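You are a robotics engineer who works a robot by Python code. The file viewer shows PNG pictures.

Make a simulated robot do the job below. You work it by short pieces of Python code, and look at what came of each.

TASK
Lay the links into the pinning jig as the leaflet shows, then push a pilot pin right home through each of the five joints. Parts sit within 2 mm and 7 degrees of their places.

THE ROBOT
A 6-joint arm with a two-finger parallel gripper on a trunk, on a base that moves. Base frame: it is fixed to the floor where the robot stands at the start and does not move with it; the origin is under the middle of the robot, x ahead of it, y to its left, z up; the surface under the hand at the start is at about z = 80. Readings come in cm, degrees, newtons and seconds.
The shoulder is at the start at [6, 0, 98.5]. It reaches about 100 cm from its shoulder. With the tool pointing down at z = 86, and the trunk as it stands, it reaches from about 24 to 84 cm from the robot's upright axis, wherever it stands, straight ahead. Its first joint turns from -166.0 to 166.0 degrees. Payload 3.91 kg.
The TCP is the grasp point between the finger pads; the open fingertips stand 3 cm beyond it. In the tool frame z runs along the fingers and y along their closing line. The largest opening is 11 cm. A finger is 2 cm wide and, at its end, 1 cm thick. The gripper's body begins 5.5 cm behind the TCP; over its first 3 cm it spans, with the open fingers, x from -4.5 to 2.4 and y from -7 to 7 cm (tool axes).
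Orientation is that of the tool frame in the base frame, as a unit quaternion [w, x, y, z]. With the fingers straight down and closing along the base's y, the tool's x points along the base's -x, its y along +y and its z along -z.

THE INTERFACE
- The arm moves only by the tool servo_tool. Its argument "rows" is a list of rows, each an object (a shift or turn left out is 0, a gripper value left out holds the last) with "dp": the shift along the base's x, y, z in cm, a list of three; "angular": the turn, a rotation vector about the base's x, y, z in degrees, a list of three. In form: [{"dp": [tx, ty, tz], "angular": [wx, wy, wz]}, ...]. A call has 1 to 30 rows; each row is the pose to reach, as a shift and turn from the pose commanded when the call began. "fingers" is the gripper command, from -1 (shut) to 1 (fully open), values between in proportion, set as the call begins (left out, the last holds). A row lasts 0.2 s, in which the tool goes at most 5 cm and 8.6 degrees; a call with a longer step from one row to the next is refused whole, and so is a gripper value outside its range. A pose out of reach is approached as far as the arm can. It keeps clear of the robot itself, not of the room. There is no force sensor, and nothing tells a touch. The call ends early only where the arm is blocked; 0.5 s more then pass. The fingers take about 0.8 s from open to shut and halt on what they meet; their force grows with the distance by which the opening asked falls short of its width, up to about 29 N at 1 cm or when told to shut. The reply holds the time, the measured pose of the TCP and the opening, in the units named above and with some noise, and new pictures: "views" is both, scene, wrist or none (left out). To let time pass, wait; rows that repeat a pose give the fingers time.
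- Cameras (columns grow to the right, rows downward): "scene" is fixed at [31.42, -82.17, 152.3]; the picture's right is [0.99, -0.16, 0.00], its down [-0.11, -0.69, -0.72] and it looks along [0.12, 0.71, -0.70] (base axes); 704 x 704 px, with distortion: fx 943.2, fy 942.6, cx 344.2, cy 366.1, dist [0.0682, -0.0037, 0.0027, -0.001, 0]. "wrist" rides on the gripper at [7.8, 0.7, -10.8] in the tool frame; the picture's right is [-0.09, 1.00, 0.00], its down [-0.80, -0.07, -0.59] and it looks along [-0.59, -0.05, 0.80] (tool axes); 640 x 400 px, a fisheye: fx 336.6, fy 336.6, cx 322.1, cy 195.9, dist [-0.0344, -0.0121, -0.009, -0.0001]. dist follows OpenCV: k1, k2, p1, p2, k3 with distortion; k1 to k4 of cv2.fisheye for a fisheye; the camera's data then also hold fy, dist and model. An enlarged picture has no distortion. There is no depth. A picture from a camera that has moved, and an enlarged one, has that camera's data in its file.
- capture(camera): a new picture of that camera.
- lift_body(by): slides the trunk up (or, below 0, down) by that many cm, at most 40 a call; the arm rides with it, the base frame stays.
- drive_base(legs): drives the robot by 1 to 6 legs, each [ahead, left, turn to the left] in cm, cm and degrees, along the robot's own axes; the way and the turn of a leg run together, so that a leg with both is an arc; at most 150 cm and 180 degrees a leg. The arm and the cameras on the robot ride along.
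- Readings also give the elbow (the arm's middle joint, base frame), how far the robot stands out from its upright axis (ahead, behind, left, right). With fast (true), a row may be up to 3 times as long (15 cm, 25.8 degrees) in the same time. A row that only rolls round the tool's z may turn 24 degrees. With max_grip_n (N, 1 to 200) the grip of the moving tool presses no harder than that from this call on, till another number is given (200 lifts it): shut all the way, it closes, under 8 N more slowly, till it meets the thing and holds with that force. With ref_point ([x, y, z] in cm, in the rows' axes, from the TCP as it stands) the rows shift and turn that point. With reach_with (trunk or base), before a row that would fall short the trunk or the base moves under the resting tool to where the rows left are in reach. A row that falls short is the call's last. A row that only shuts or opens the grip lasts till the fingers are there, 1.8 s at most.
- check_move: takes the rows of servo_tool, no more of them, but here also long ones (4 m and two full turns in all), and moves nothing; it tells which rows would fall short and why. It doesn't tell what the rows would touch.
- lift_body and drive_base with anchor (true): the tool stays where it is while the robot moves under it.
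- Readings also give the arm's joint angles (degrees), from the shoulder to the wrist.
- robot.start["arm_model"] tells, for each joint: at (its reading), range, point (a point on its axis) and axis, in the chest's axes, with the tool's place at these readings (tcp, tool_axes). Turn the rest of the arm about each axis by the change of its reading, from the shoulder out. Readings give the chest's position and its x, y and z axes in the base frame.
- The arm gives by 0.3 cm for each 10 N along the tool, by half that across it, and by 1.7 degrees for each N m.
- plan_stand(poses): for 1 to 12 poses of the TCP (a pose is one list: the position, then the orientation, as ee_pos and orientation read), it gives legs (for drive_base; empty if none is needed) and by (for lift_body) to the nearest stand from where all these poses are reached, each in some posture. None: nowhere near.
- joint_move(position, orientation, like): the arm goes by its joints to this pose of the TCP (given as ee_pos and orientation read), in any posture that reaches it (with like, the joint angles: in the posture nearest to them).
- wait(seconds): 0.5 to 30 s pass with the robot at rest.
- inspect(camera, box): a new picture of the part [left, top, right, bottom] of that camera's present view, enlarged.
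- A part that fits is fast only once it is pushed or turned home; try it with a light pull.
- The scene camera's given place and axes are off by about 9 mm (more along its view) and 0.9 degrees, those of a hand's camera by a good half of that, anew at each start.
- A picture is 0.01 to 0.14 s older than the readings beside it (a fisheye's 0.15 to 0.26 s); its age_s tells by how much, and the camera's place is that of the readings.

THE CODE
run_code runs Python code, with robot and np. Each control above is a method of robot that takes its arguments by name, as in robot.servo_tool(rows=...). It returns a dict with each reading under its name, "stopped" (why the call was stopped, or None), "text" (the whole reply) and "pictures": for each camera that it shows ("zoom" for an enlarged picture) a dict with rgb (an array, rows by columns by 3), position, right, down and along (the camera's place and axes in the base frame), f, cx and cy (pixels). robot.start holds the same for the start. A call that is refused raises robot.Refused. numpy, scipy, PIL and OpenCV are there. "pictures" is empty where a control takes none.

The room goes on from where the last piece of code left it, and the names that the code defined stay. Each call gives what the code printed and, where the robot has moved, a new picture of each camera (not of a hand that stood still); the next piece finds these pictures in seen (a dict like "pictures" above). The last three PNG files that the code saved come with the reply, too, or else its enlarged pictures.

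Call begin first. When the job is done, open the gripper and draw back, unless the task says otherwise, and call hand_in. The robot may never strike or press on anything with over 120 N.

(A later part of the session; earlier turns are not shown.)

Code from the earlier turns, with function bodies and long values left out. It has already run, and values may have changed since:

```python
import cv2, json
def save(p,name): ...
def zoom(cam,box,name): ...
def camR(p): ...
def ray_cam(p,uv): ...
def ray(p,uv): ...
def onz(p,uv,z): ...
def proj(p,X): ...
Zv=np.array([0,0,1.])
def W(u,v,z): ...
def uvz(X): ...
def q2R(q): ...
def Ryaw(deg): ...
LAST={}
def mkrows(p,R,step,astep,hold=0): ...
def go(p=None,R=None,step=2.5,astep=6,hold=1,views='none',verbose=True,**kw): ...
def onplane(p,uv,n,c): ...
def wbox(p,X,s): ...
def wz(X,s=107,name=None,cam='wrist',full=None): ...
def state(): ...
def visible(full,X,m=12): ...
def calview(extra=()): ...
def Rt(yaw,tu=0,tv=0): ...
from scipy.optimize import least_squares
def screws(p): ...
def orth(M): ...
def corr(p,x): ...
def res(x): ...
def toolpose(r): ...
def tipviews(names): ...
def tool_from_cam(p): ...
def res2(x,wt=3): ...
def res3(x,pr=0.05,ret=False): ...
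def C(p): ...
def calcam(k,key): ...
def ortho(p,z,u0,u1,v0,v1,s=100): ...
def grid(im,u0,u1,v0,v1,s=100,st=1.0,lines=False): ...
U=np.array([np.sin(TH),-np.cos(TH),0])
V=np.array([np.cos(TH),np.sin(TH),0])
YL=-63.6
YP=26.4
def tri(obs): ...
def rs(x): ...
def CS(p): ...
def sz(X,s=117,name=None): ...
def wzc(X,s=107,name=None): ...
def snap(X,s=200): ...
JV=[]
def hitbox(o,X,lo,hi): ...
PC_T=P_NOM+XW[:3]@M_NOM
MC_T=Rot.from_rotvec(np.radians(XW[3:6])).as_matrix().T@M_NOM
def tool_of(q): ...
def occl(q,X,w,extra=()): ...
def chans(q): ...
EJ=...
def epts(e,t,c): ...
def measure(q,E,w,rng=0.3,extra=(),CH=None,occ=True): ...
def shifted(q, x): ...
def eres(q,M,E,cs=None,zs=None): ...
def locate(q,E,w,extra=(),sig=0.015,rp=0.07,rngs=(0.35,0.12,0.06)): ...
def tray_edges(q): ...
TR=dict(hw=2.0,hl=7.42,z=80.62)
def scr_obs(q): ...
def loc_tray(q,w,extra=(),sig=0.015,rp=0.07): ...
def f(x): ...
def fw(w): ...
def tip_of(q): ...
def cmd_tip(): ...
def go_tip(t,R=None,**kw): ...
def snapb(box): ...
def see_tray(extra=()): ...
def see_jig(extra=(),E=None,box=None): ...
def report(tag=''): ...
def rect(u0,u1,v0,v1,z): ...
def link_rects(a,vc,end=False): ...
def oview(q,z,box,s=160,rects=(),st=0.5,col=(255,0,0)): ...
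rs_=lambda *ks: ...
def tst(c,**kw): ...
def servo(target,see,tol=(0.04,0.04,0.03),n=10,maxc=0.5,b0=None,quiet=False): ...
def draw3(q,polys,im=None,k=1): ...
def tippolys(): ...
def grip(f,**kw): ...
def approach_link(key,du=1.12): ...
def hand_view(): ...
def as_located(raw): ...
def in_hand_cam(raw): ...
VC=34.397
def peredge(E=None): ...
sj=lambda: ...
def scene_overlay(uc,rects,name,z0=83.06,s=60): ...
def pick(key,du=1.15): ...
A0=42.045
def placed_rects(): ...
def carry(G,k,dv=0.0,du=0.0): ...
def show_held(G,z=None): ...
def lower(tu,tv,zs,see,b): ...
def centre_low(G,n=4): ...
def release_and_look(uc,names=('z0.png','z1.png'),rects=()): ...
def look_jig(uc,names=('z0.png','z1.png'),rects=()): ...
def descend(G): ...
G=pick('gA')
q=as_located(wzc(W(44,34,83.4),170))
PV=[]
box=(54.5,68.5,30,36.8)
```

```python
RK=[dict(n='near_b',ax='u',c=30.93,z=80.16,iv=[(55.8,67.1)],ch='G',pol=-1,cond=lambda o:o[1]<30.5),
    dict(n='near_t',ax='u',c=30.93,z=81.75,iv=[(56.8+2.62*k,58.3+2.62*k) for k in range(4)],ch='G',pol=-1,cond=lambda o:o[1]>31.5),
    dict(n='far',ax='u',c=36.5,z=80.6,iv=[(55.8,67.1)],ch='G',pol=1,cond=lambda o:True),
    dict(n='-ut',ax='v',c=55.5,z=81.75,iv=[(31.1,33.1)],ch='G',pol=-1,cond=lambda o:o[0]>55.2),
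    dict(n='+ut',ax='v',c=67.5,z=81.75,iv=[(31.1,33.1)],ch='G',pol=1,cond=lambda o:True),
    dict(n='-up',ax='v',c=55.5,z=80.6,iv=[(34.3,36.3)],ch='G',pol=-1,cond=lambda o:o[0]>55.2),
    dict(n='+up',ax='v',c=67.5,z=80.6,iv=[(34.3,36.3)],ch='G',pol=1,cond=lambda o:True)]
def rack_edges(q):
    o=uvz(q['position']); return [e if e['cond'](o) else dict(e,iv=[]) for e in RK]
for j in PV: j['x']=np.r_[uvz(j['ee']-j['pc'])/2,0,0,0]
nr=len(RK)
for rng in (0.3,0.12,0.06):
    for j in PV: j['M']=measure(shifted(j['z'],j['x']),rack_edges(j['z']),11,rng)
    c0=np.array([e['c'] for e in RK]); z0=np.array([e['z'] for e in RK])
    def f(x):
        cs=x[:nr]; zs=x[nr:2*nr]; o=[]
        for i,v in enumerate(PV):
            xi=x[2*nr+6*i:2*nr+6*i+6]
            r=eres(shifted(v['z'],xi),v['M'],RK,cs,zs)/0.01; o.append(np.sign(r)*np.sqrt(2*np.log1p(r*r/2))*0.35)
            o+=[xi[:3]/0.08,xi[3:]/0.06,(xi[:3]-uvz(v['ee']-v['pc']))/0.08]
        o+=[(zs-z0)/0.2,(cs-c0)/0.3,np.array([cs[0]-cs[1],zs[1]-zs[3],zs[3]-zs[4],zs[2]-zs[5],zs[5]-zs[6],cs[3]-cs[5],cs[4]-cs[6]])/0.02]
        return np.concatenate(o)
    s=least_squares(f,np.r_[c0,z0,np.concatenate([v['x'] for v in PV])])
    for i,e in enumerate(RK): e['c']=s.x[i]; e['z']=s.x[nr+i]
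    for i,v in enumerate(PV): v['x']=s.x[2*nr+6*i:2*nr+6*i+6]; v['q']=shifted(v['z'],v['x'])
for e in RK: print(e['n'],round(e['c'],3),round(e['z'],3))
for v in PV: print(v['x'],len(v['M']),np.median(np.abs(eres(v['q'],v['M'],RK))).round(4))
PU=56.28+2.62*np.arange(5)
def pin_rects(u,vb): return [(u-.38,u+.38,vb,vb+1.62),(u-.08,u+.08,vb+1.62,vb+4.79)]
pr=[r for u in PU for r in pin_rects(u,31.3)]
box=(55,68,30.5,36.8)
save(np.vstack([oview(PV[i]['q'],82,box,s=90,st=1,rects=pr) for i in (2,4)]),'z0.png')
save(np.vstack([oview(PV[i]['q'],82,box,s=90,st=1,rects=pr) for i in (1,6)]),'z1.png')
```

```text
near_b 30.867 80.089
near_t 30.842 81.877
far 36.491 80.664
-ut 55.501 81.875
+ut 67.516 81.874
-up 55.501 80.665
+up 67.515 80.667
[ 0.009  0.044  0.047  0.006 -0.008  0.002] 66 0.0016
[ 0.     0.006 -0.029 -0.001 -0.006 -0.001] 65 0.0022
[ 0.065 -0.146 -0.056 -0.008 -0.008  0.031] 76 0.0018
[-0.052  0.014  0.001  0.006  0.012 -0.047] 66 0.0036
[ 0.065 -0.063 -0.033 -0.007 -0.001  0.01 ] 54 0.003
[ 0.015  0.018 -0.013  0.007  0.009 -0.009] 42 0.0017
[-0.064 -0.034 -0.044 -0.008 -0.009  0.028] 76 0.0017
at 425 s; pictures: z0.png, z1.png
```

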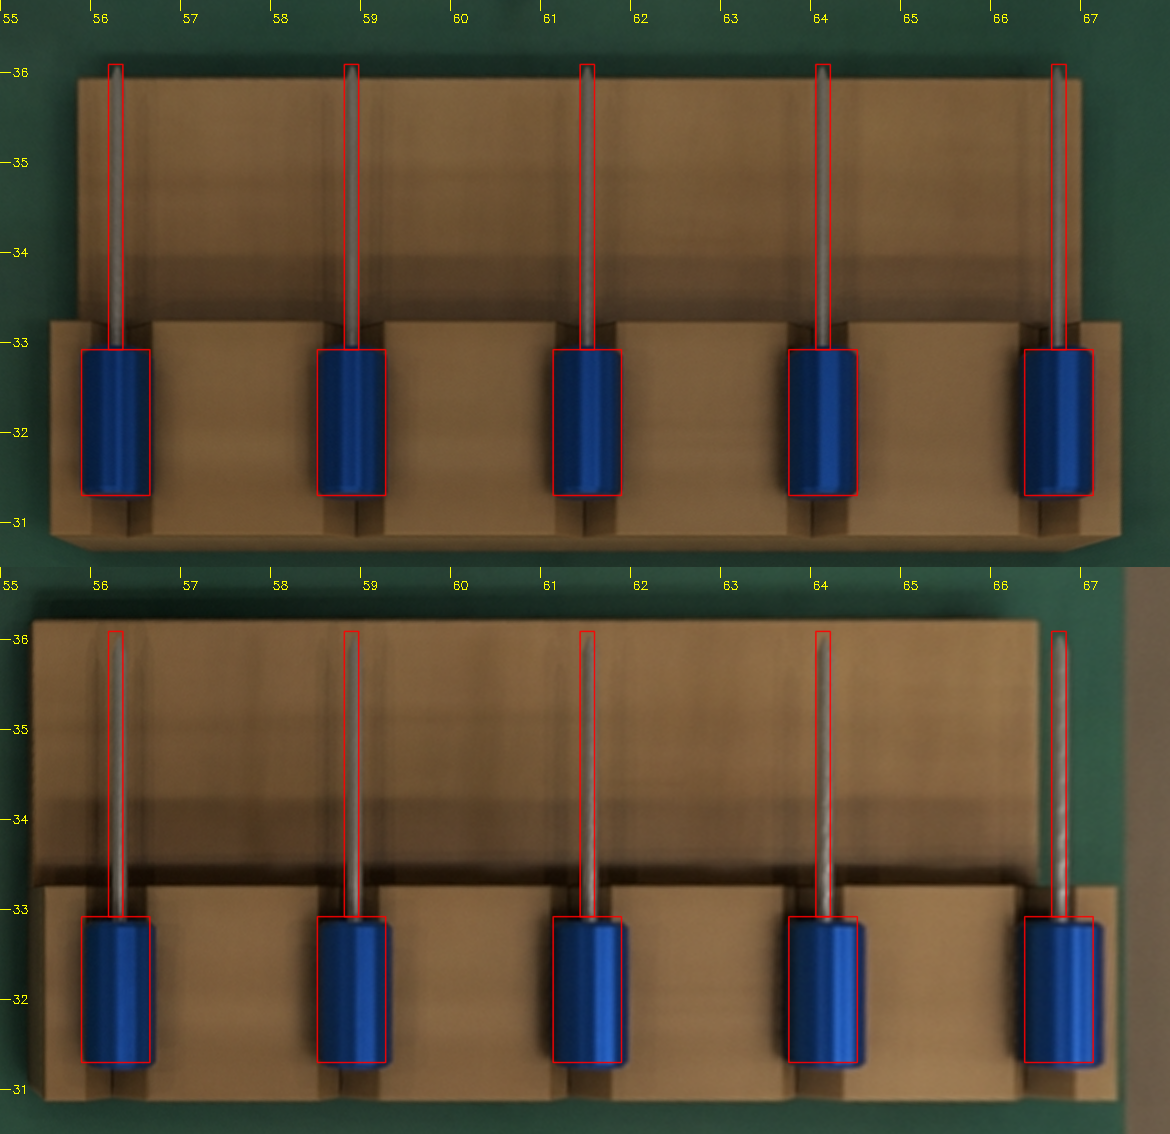

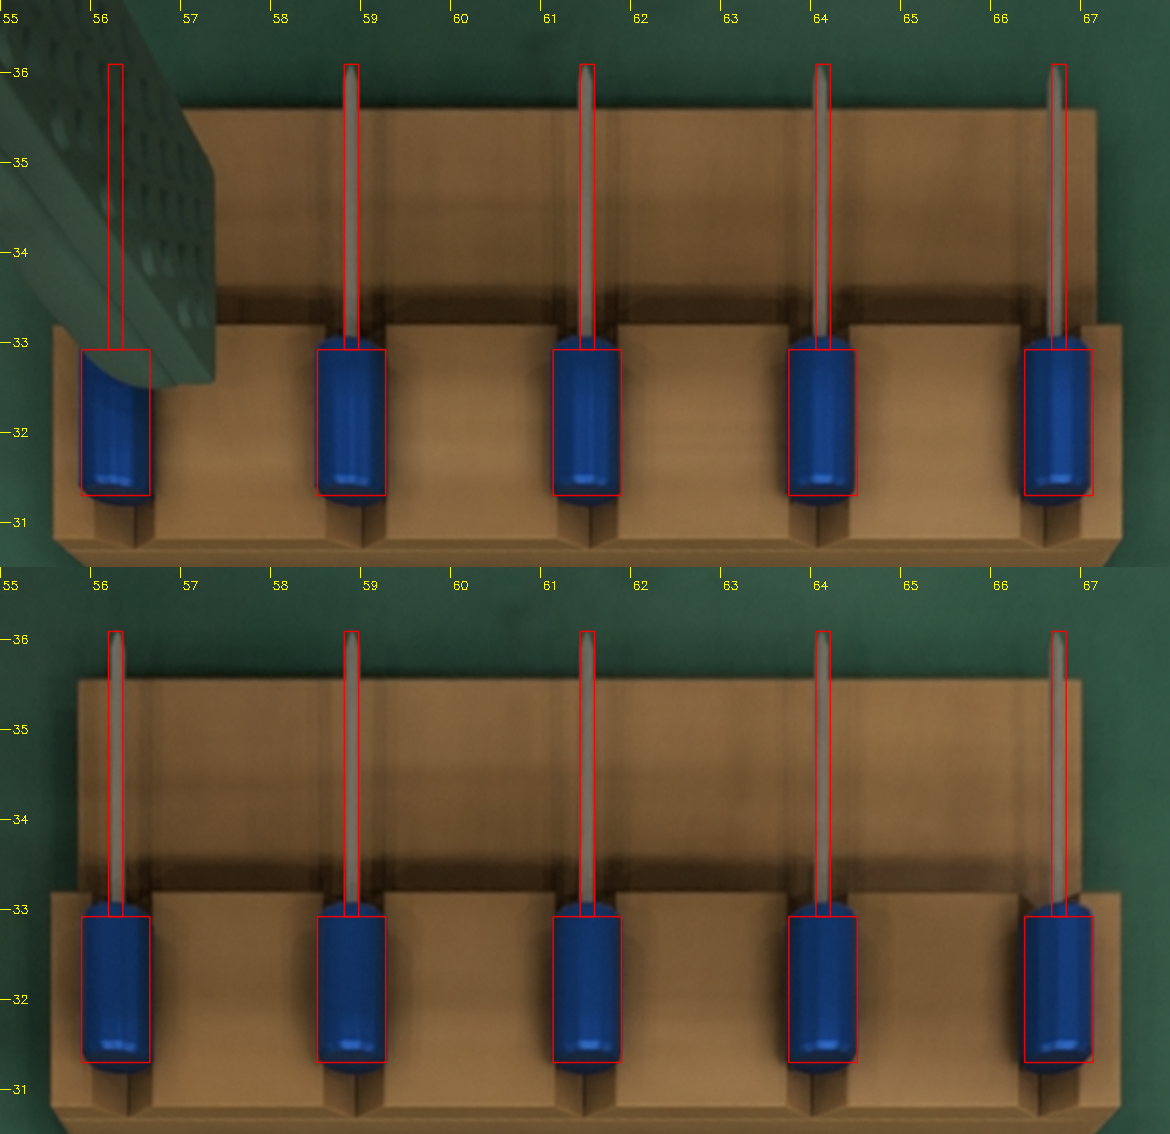

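```python
PU=56.31+2.6*np.arange(5); VB=31.26
def pin_rects(u,vb): return [(u-.375,u+.375,vb,vb+1.6),(u-.08,u+.08,vb+1.6,vb+4.77)]
def see_rack():
    r=state(); full=C(robot.capture(camera='wrist')['pictures']['wrist'])
    m=proj(full,np.vstack([rect(55,68,30.4,37,z) for z in (80.1,81.9)]))
    box=[int(max(0,m[:,0].min())),int(max(0,m[:,1].min())),int(min(640,m[:,0].max())),int(min(245,m[:,1].max()))]
    q0=C(robot.inspect(camera='wrist',box=box)['pictures']['zoom']); E=rack_edges(q0)
    q,x,M,res_,sd=locate(q0,E,r['width'])
    t,R=tip_of(q); LAST.update(q=q,t=t,R=R,w=r['width'],sd=sd,n=len(M),res=np.median(np.abs(res_)),x=x,q0=q0,M=M); return t,R
def approach_pin(i):
    tgt=np.array([PU[i],VB+1.12,82.05])
    go_tip([*cmd_tip()[:2],max(85.3,cmd_tip()[2])],verbose=False)
    go_tip([tgt[0],tgt[1],85.3],Rt(YP),fingers=fw(1.7),max_grip_n=200,verbose=False,hold=2); print('w',grip(fw(1.7)))
    go_tip(tgt+[0,0,1.0],step=1,verbose=False); see_rack(); report(); b=LAST['t']-cmd_tip()
    assert np.abs(b).max()<0.4 and LAST['res']<0.012
    go_tip(tgt-b+[0,0,0.3],step=0.4,verbose=False); see_rack(); report(); b=(b+LAST['t']-cmd_tip())/2
    go_tip(tgt-b,step=0.3,verbose=False)
    return servo(tgt,see_rack,tol=(0.05,0.08,0.05),b0=b,n=8)
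approach_pin(0); peredge(RK)
wzc(W(PU[0],32.5,82.1),110,'z0.png'); sz(W(PU[0],33,82.2),80,'z1.png')
```

```text
w 1.71
 tip [56.224 32.272 83.156] cmd [56.31 32.38 83.05] ang [-0.07  0.11  0.12] n 55 res 0.002 sd [0.021 0.014 0.027] x [-0.043  0.005  0.059] w 1.71
 tip [56.246 32.397 82.226] cmd [56.396 32.488 82.244] ang [-0.08  0.01  0.07] n 49 res 0.001 sd [0.025 0.014 0.029] x [-0.091  0.031  0.061] w 1.71
   tip [56.223 32.407 82.028] cmd [56.428 32.479 82.006] ang [-0.06  0.04  0.09] n 49 res 0.001 sd [0.025 0.014 0.028] x [0.014 0.022 0.05 ] w 1.71
   tip [56.348 32.393 82.035] cmd [56.479 32.463 82.019] ang [-0.05  0.02  0.1 ] n 49 res 0.001 sd [0.025 0.014 0.028] x [-0.056 -0.066  0.026] w 1.71
[('near_b', 28, 0.0), ('far', 16, -0.001), ('+up', 5, 0.0)]
at 433 s; pictures: scene, wrist, z0.png, z1.png
```

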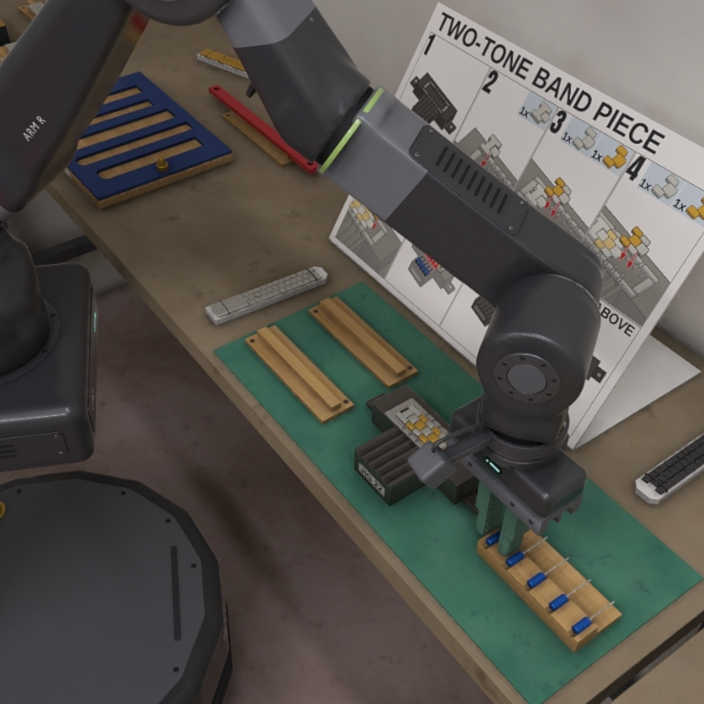

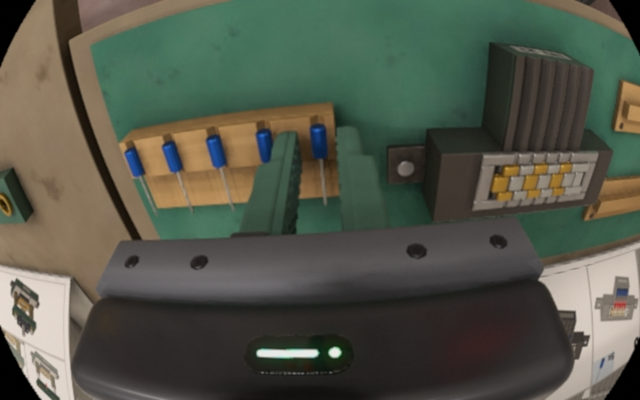

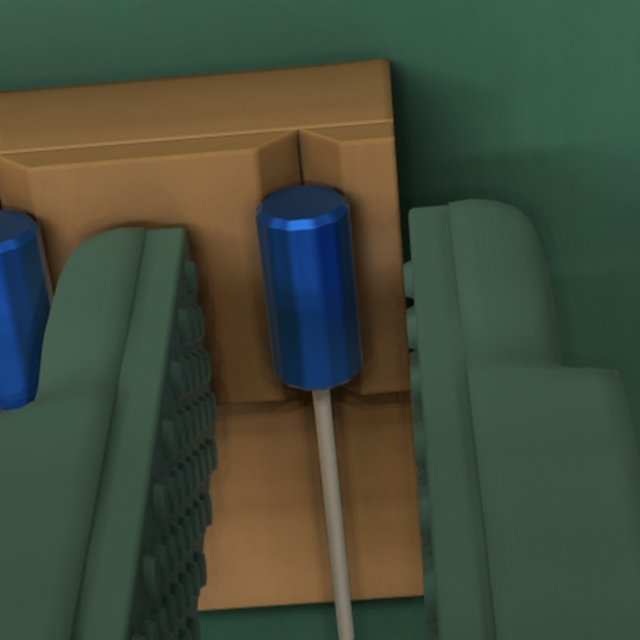

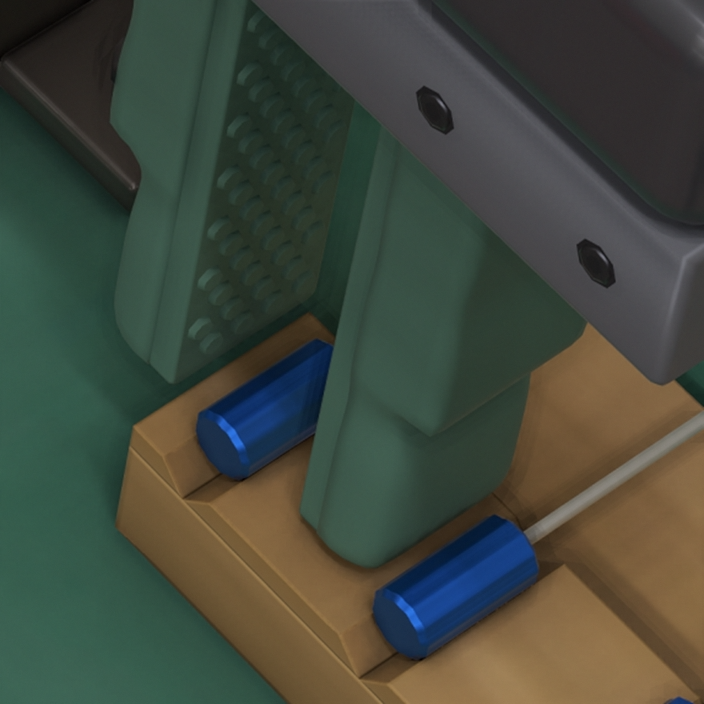

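```python
qs=sz(W(PU[0],32.3,82.2),60)
save(draw3(qs,tippolys()+[(rect(55.5,67.5,30.85,33.25,81.875),(0,0,255))],k=1.3),'z2.png')
print('w',grip(-1,max_grip_n=10)); see_rack(); report()
def pin_hand_cam(raw):
    R=Rt(YP); q=dict(raw); tcp=-R.apply([0,0,3]); q['position']=tcp+R.apply(PC_T)
    q['right'],q['down'],q['along']=R.apply(MC_T); return q
HP=[265,110,375,220]
def pin_view(): return C(robot.inspect(camera='wrist',box=HP)['pictures']['zoom'])
P={'T':LAST['t'].copy(),'h0':pin_view()}
save(P['h0'],'z0.png'); sz(W(PU[0],33,82.2),80,'z1.png')
```

```text
w 0.7
 tip [56.279 32.39  82.059] cmd [56.479 32.463 82.019] ang [0.21 0.06 0.06] n 47 res 0.001 sd [0.026 0.015 0.031] x [-0.153 -0.06   0.026] w 0.7
at 435 s; pictures: scene, wrist, z2.png, z0.png, z1.png
```

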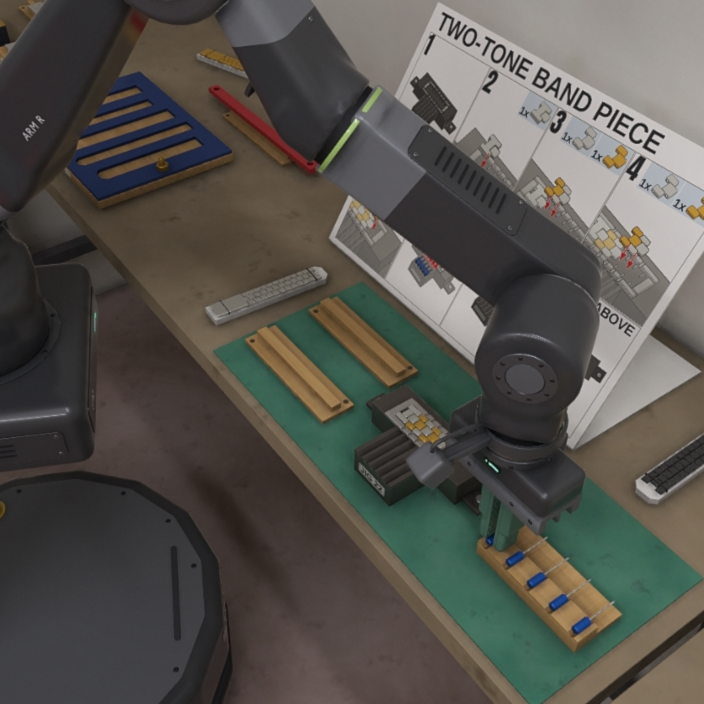

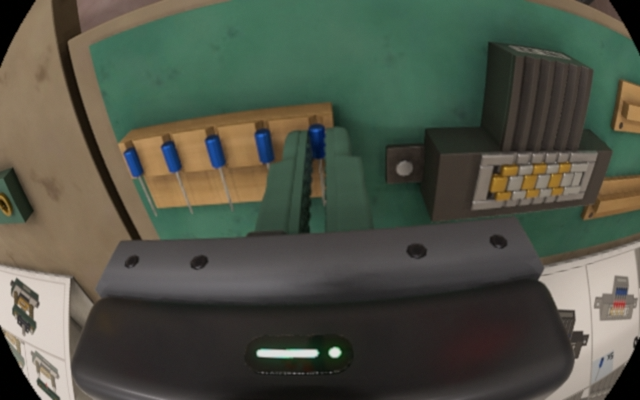

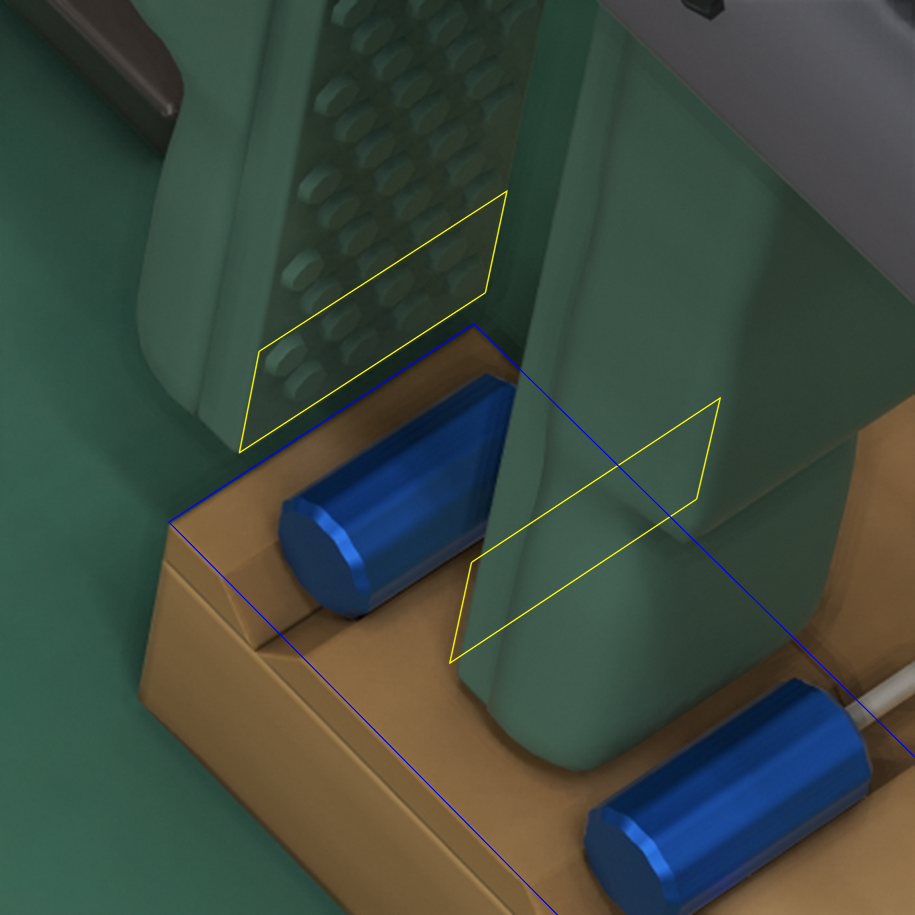

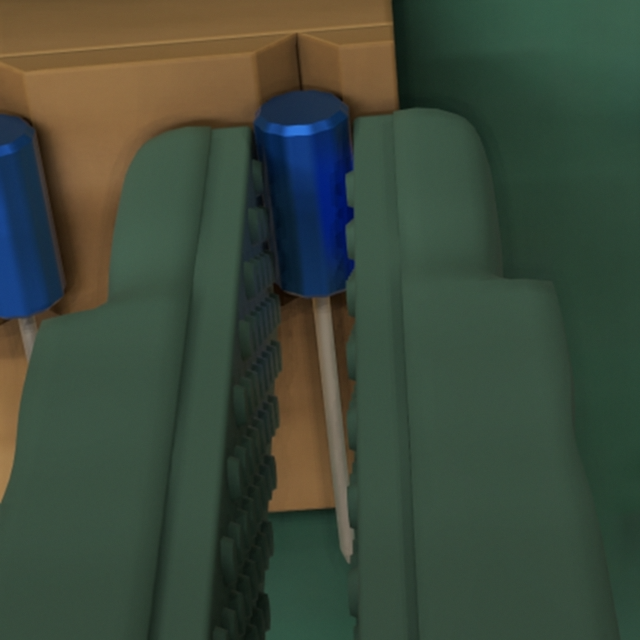

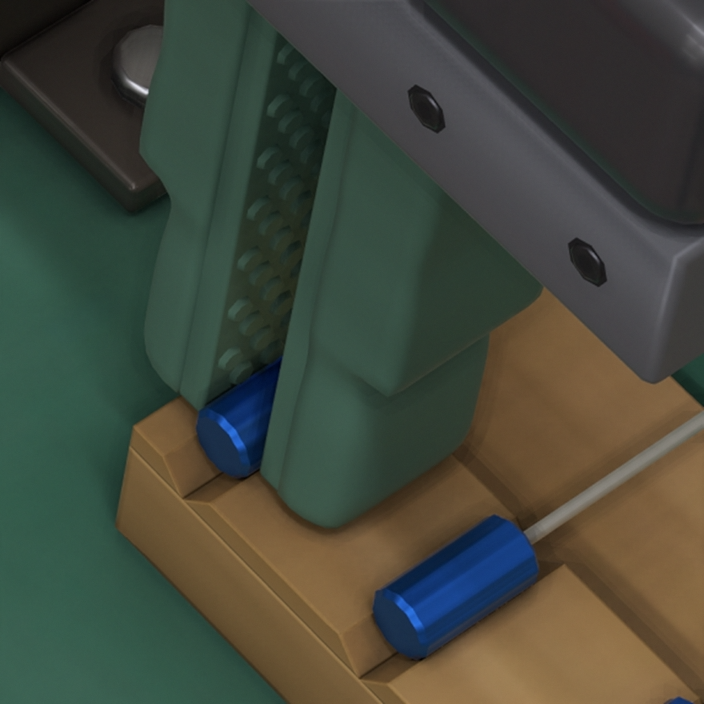

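```python
GU=np.array([42.283,43.281,44.278,45.275,46.273])
PHELD=[([-4.0,-0.45,2.55],[1.3,0.45,3.5])]
EJP=[e for e in EJ if e['n'] not in ('w-u','w+u','b-v')]
def sjp(): return see_jig(PHELD,EJP,[170,20,490,240])
def carry_pin(P,k):
    go_tip(cmd_tip()+[0,0,0.8],step=0.2,verbose=False); go_tip([*cmd_tip()[:2],85.3],step=0.8,verbose=False)
    P['k']=k; P['off']=P['T'][1]-VB; P['tv']=28.08+P['off']; P['dz']=82.085-P['T'][2]
    tg=np.array([GU[k],P['tv'],83.285-P['dz']+0.42])
    go_tip([tg[0],tg[1],85.3],step=1.5,verbose=False); go_tip(tg+[0,0,0.6],step=0.4,verbose=False)
    sjp(); report(); b=LAST['t']-cmd_tip(); assert np.abs(b).max()<0.45 and LAST['res']<0.015
    go_tip(tg-b,step=0.3,hold=0,verbose=False); servo(tg,sjp,tol=(0.04,0.08,0.07),b0=b,n=8)
    show_pin(P)
def show_pin(P):
    h=pin_view(); k=P['k']; t=LAST['t']
    rr=pin_rects(0,-P['off'])
    ims=[oview(pin_hand_cam(x),P['dz'],(-1,1,-1.6,4.4),s=150,rects=rr) for x in (P['h0'],h)]
    ims.append(oview(as_located(h),t[2]+P['dz'],(GU[k]-1,GU[k]+1,27.6,33.6),s=150,rects=pin_rects(GU[k],28.08)))
    save(np.hstack(ims),'z1.png'); sz(W(GU[k],31,83.4),85,'z0.png')
carry_pin(P,0); peredge(EJP)
```

```text
tip [42.193 29.092 84.29 ] cmd [42.283 29.21  84.279] ang [0.27 0.12 0.07] n 39 res 0.005 sd [0.012 0.3   0.038] x [-0.034  0.     0.029] w 0.7
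   tip [42.282 29.083 83.633] cmd [42.373 29.327 83.669] ang [0.27 0.12 0.15] n 33 res 0.005 sd [0.015 0.3   0.048] x [-0.041 -0.     0.022] w 0.7
   tip [42.241 29.323 83.705] cmd [42.374 29.401 83.696] ang [0.19 0.12 0.04] n 38 res 0.005 sd [0.015 0.3   0.046] x [-0.07   0.     0.055] w 0.7
   tip [42.246 29.398 83.7  ] cmd [42.393 29.35  83.684] ang [0.19 0.12 0.04] n 45 res 0.005 sd [0.011 0.033 0.034] x [-0.066  0.074  0.049] w 0.7
   tip [42.254 29.112 83.746] cmd [42.408 29.275 83.676] ang [0.24 0.07 0.06] n 33 res 0.005 sd [0.015 0.3   0.048] x [ 0.09   0.    -0.043] w 0.7
   tip [42.31  29.185 83.698] cmd [42.418 29.311 83.652] ang [0.19 0.17 0.07] n 33 res 0.005 sd [0.015 0.3   0.048] x [ 0.029  0.    -0.013] w 0.7
[('b-u', 1, -0.003), ('g+u', 7, 0.001), ('rr2', 3, -0.003), ('rf3', 3, 0.008), ('rr3', 4, -0.004), ('rf4', 6, 0.007), ('rr4', 9, -0.005)]
at 447 s; pictures: scene, wrist, z1.png, z0.png
```

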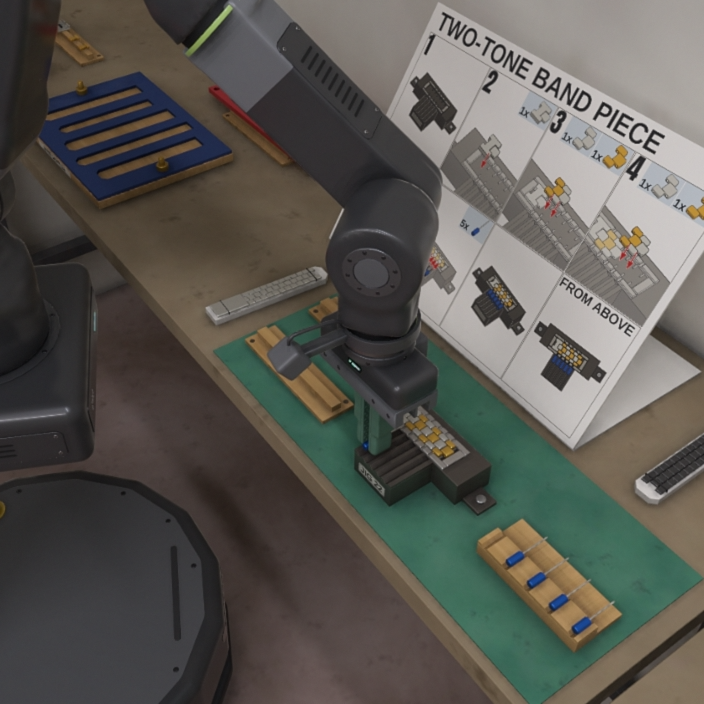

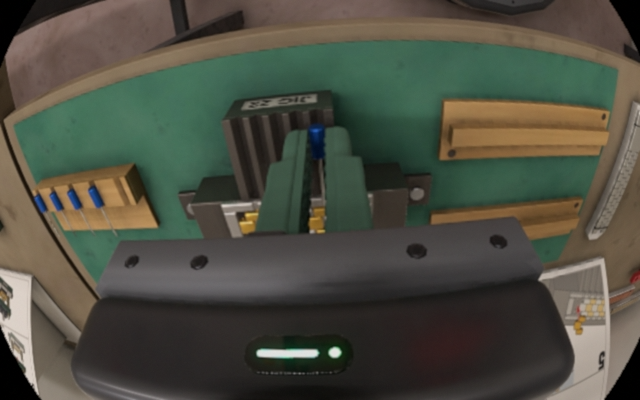

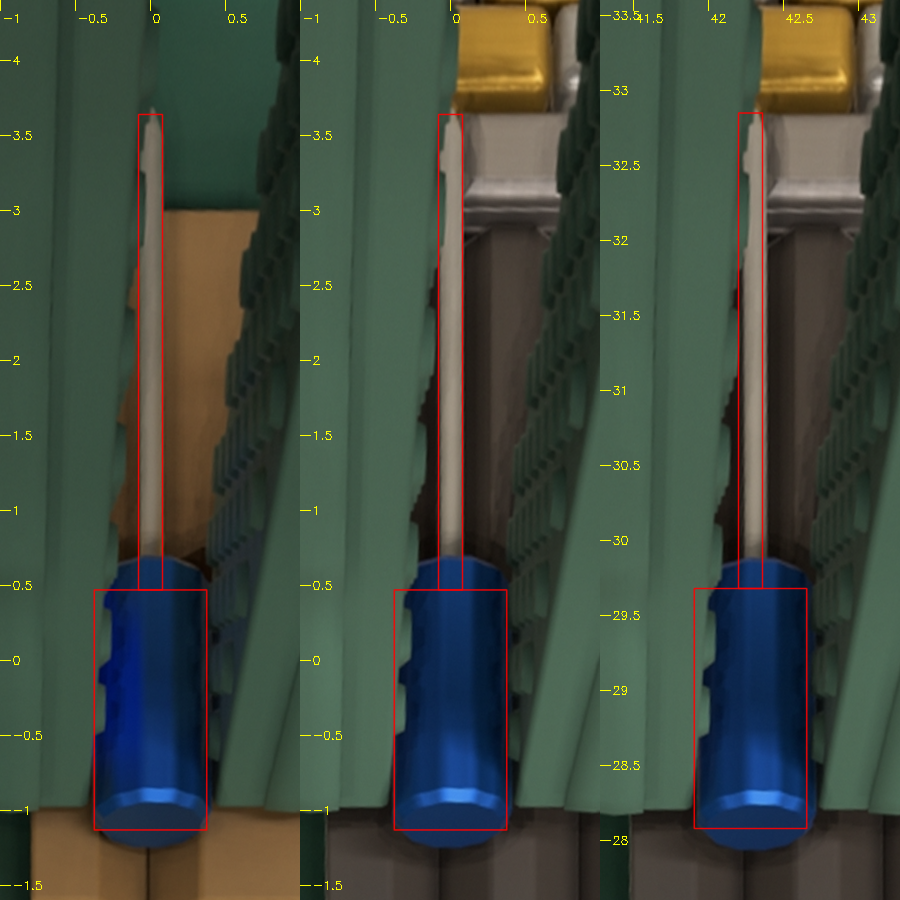

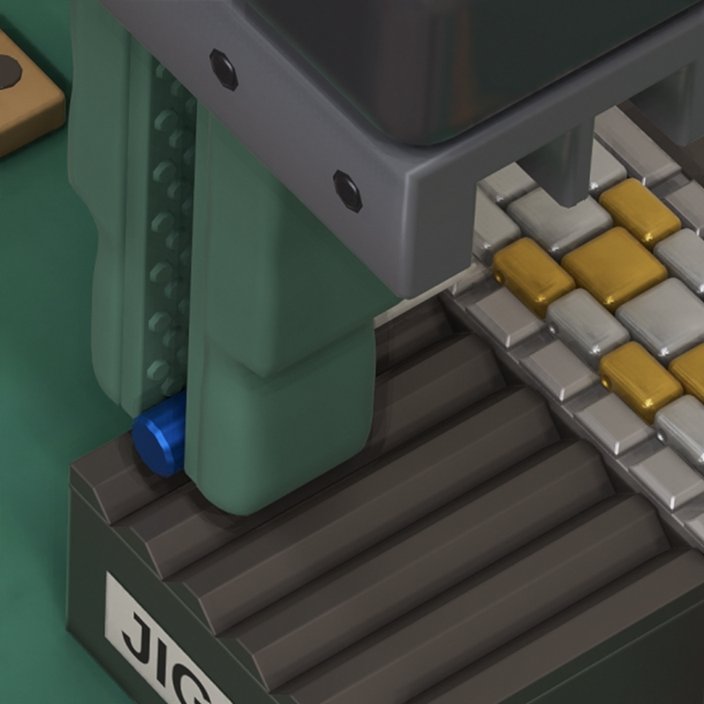

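```python
def ortho_v(p,v,u0,u1,z0,z1,s=100):
    uu,zz=np.meshgrid(u0+np.arange(int(round((u1-u0)*s)))/s,z1-np.arange(int(round((z1-z0)*s)))/s)
    X=uu[...,None]*U+zz[...,None]*Zv+v*V
    m=proj(p,X.reshape(-1,3)).reshape(*uu.shape,2).astype(np.float32)
    return grid(cv2.remap(np.ascontiguousarray(p['rgb']),m[...,0],m[...,1],cv2.INTER_CUBIC),u0,u1,z0,z1,s,0.5)
YV=[locate(j['z'],EJ,j['w'])[0] for j in JV[-4:]]
save(np.vstack([ortho_v(q,27.61,41,47.5,79.7,83.4,120) for q in YV[:2]]),'z0.png'); save(LAST['q'],'z1.png')
```

```text
at 447 s; pictures: z0.png, z1.png
```

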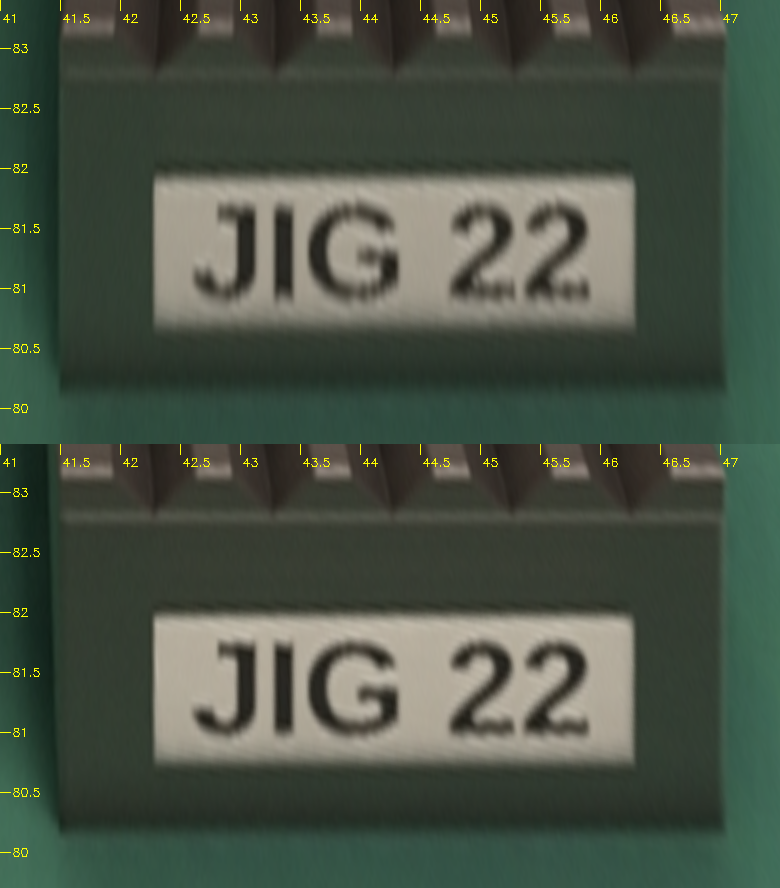

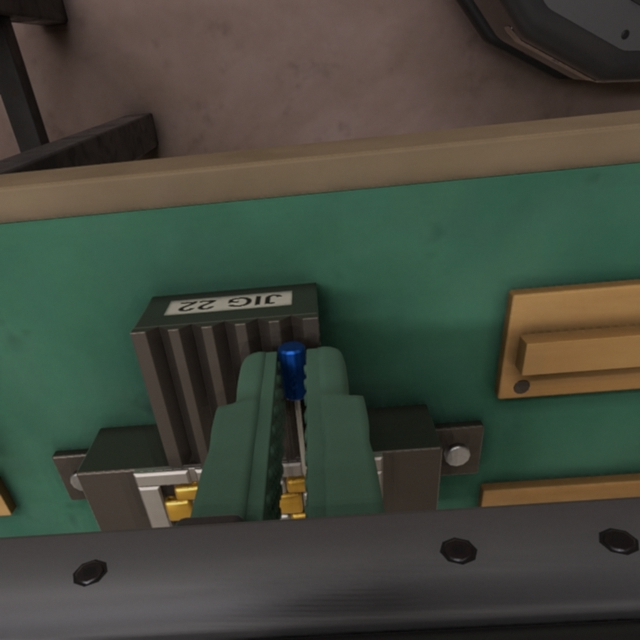

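```python
EN=[dict(n='lab_t',ax='u',c=27.58,z=81.88,iv=[(42.4,46.15)],ch='L',pol=-1),
    dict(n='lab_b',ax='u',c=27.58,z=80.62,iv=[(42.4,46.15)],ch='L',pol=1),
    dict(n='foot',ax='u',c=27.61,z=80.17,iv=[(41.7,46.9)],ch='L',pol=-1),
    dict(n='bfoot',ax='u',c=32.66,z=80.17,iv=[(37.9,39.8),(48.6,50.1)],ch='L',pol=-1),
    dict(n='btop',ax='u',c=32.66,z=83.0,iv=[(37.9,39.4),(48.6,50.1)],ch='G',pol=-1)]
for it,rng in enumerate((0.08,0.05)):
    Ms=[measure(q,EN,11,rng) for q in YV]; n=len(EN)
    c0=np.array([e['c'] for e in EN]); z0=np.array([e['z'] for e in EN])
    def f(x):
        o=[]
        for q,M in zip(YV,Ms):
            r=eres(q,M,EN,x[:n],x[n:])/0.01; o.append(np.sign(r)*np.sqrt(2*np.log1p(r*r/2))*0.35)
        return np.concatenate(o+[(x[:n]-c0)/0.03,(x[n:]-z0)/0.1])
    s=least_squares(f,np.r_[c0,z0])
    for i,e in enumerate(EN): e['c']=s.x[i]; e['z']=s.x[n+i]
for q,M in zip(YV,Ms):
    r=eres(q,M,EN); print(uvz(q['position']),[(EN[i]['n'],int((M[:,0]==i).sum()),round(float(np.median(r[M[:,0]==i])),3)) for i in np.unique(M[:,0].astype(int))])
print([(e['n'],round(e['c'],3),round(e['z'],3)) for e in EN])
EJP=[e for e in EJ if e['n'] not in ('w-u','w+u','b-v')]+EN+[dict(n='tray',ax='u',c=30.433+TR['hw'],z=TR['z'],iv=[(31.5,34.6)],ch='G',pol=1)]
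sjp(); report(); peredge(EJP)
```

```text
[43.018 23.214 99.316] [('lab_t', 9, -0.006), ('lab_b', 9, -0.003), ('foot', 13, -0.001), ('bfoot', 4, -0.006), ('btop', 6, -0.0)]
[40.933 21.085 99.37 ] [('lab_t', 9, 0.003), ('lab_b', 9, 0.003), ('foot', 13, 0.001), ('bfoot', 6, 0.004), ('btop', 1, 0.007)]
[ 46.006  25.231 100.462] [('lab_t', 9, 0.003), ('lab_b', 9, 0.001), ('foot', 13, -0.001), ('bfoot', 9, 0.0), ('btop', 8, 0.0)]
[ 49.707  25.654 101.377] [('lab_t', 9, -0.0), ('lab_b', 9, -0.002), ('foot', 2, 0.001), ('bfoot', 8, -0.002), ('btop', 8, 0.001)]
[('lab_t', np.float64(27.595), np.float64(82.014)), ('lab_b', np.float64(27.577), np.float64(80.831)), ('foot', np.float64(27.595), np.float64(80.216)), ('bfoot', np.float64(32.647), np.float64(80.189)), ('btop', np.float64(32.655), np.float64(82.983))]
 tip [42.304 29.28  83.705] cmd [42.418 29.311 83.652] ang [0.2  0.16 0.09] n 82 res 0.004 sd [0.011 0.014 0.032] x [ 0.023  0.095 -0.005] w 0.7
[('b-u', 1, -0.007), ('g+u', 8, 0.001), ('rr2', 4, -0.004), ('rf3', 4, 0.007), ('rr3', 4, -0.004), ('rf4', 6, 0.008), ('rr4', 10, -0.005), ('lab_t', 9, 0.005), ('lab_b', 9, -0.004), ('foot', 13, 0.001), ('bfoot', 6, -0.003), ('tray', 8, 0.0)]
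at 448 s; pictures: scene, wrist, 1109_zoom.png
```

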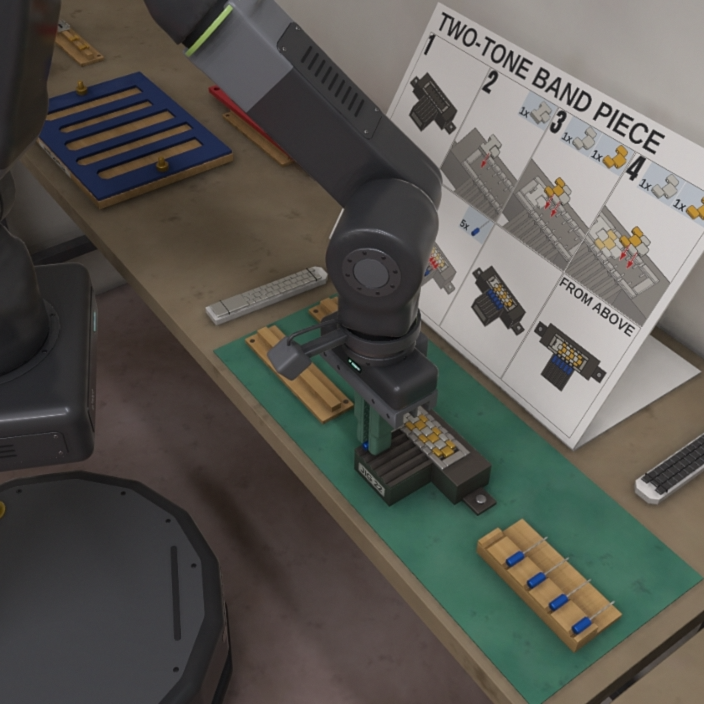

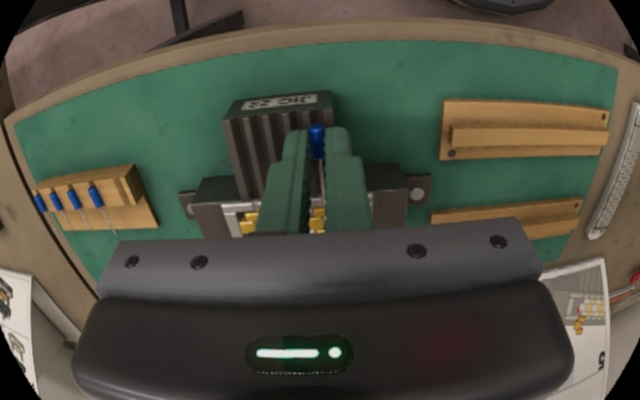

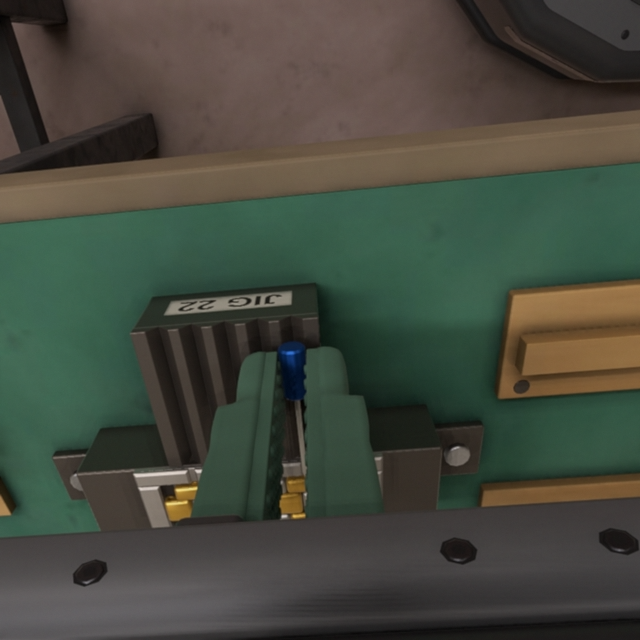

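```python
def seat_pin(P):
    k=P['k']; zs0=83.285-P['dz']; bs=[LAST['bias'].copy()]; bz=bs[0][2]
    for z in (zs0+0.3,zs0+0.18,zs0+0.08,zs0,zs0-0.07):
        bm=np.average(bs,0,0.7**np.arange(len(bs))[::-1])
        go_tip(np.array([GU[k],P['tv'],z])-[bm[0],bm[1],bz],step=0.2,verbose=False,hold=0); t,R=sjp(); report('  z%.2f'%z)
        assert LAST['res']<0.02; bs.append(t-cmd_tip())
        if t[2]-z>0.2: print('held up'); break
        if t[2]<zs0+0.03: break
    show_pin(P)
LAST['bias']=np.array([-0.12,-0.02,0.04])
seat_pin(P)
```

```text
z83.56 tip [42.337 29.239 83.521] cmd [42.403 29.23  83.519] ang [0.3  0.11 0.08] n 79 res 0.003 sd [0.011 0.014 0.031] x [ 0.123 -0.012 -0.055] w 0.7
  z83.44 tip [42.201 29.25  83.427] cmd [42.371 29.212 83.399] ang [0.3  0.16 0.11] n 82 res 0.003 sd [0.011 0.014 0.031] x [0.065 0.125 0.073] w 0.7
  z83.34 tip [42.225 29.202 83.385] cmd [42.409 29.194 83.299] ang [0.22 0.08 0.1 ] n 80 res 0.004 sd [0.014 0.018 0.04 ] x [-0.05   0.132 -0.02 ] w 0.7
  z83.26 tip [42.316 29.2   83.323] cmd [42.432 29.197 83.219] ang [0.23 0.08 0.07] n 77 res 0.004 sd [0.014 0.018 0.039] x [-0.125  0.074 -0.013] w 0.7
  z83.19 tip [42.331 29.17  83.272] cmd [42.42  29.2   83.149] ang [0.23 0.11 0.05] n 76 res 0.004 sd [0.014 0.018 0.04 ] x [-0.123  0.074 -0.014] w 0.7
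at 453 s; pictures: scene, wrist, z1.png, z0.png
```

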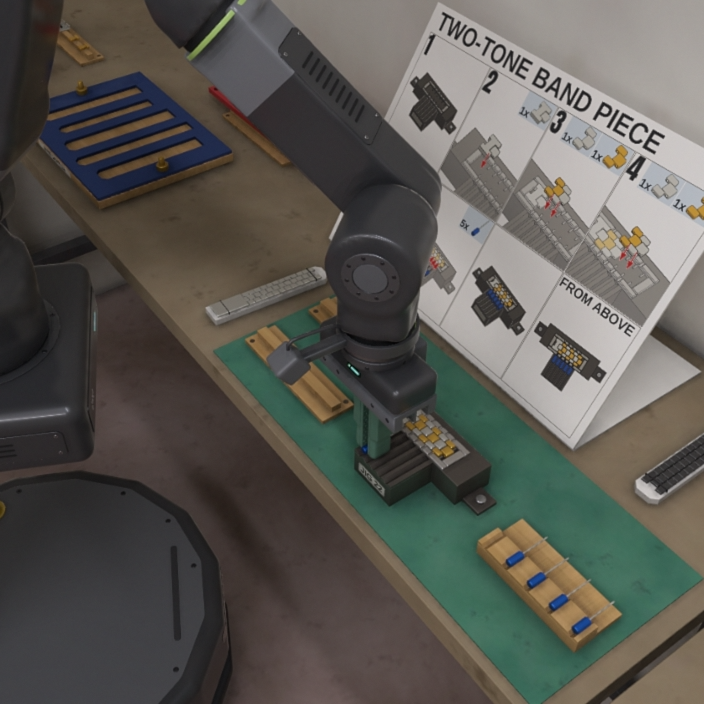

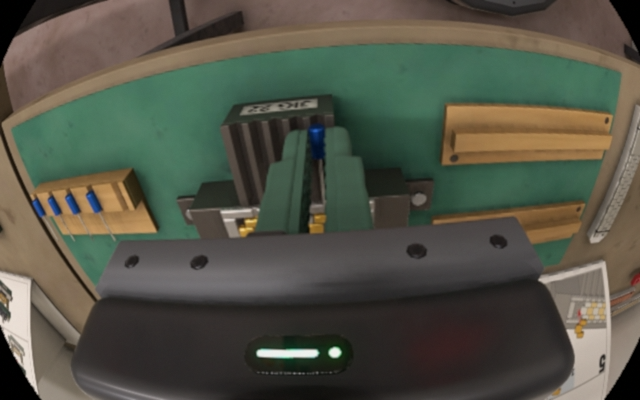

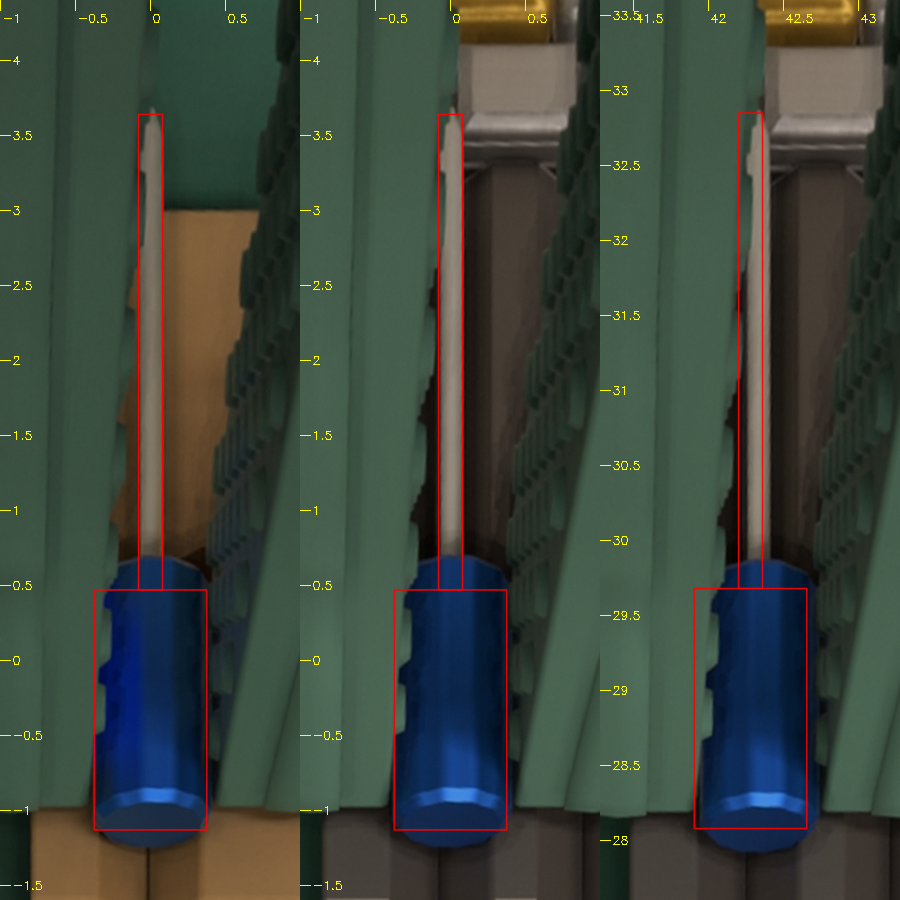

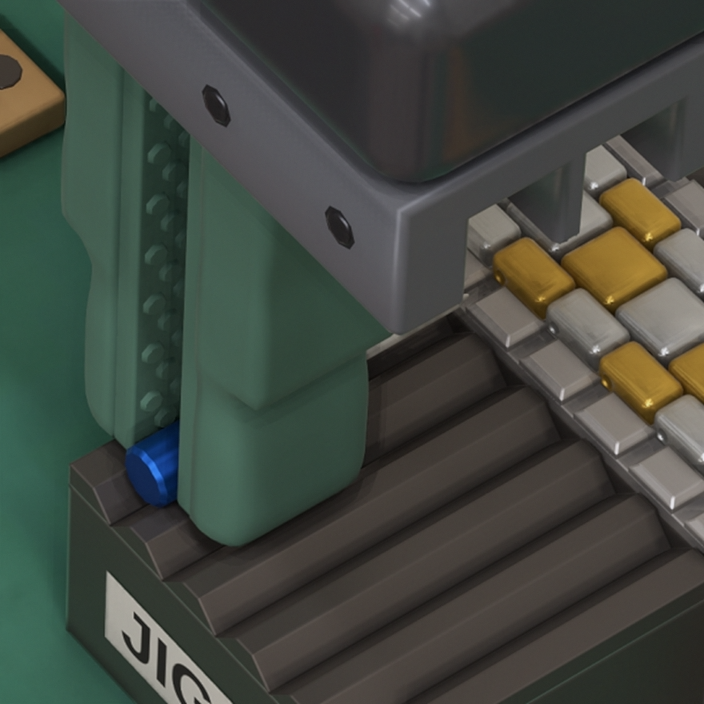

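```python
def look_pins(k,vb=None,s=85,w=6):
    see_jig((),EJP,[170,20,490,240]); report()
    q=as_located(wzc(W(44.2,32,83.3),170))
    rr=pin_rects(GU[k],vb) if vb else ()
    save(oview(q,83.285,(40.2,48.2,27.4,36.4),s=105,rects=rr),'z1.png')
    sz(W(max(GU[k],43.3),32,83.4),100,'z0.png')
def release_pin(P):
    print('w',grip(fw(1.5)))
    go_tip(cmd_tip()+[0,0,0.9],step=0.3,verbose=False); go_tip(cmd_tip()+[0,0,1.0],step=0.6,verbose=False)
    go_tip([44,33,87.5],fingers=1,max_grip_n=200,hold=3,verbose=False)
    look_pins(P['k'],28.08)
release_pin(P)
```

```text
w 1.49
 tip [43.916 32.922 87.509] cmd [44.  33.  87.5] ang [ 0.07 -0.12  0.05] n 230 res 0.005 sd [0.006 0.009 0.013] x [ 0.087  0.162 -0.047] w 10.95
at 458 s; pictures: scene, wrist, z1.png, z0.png
```

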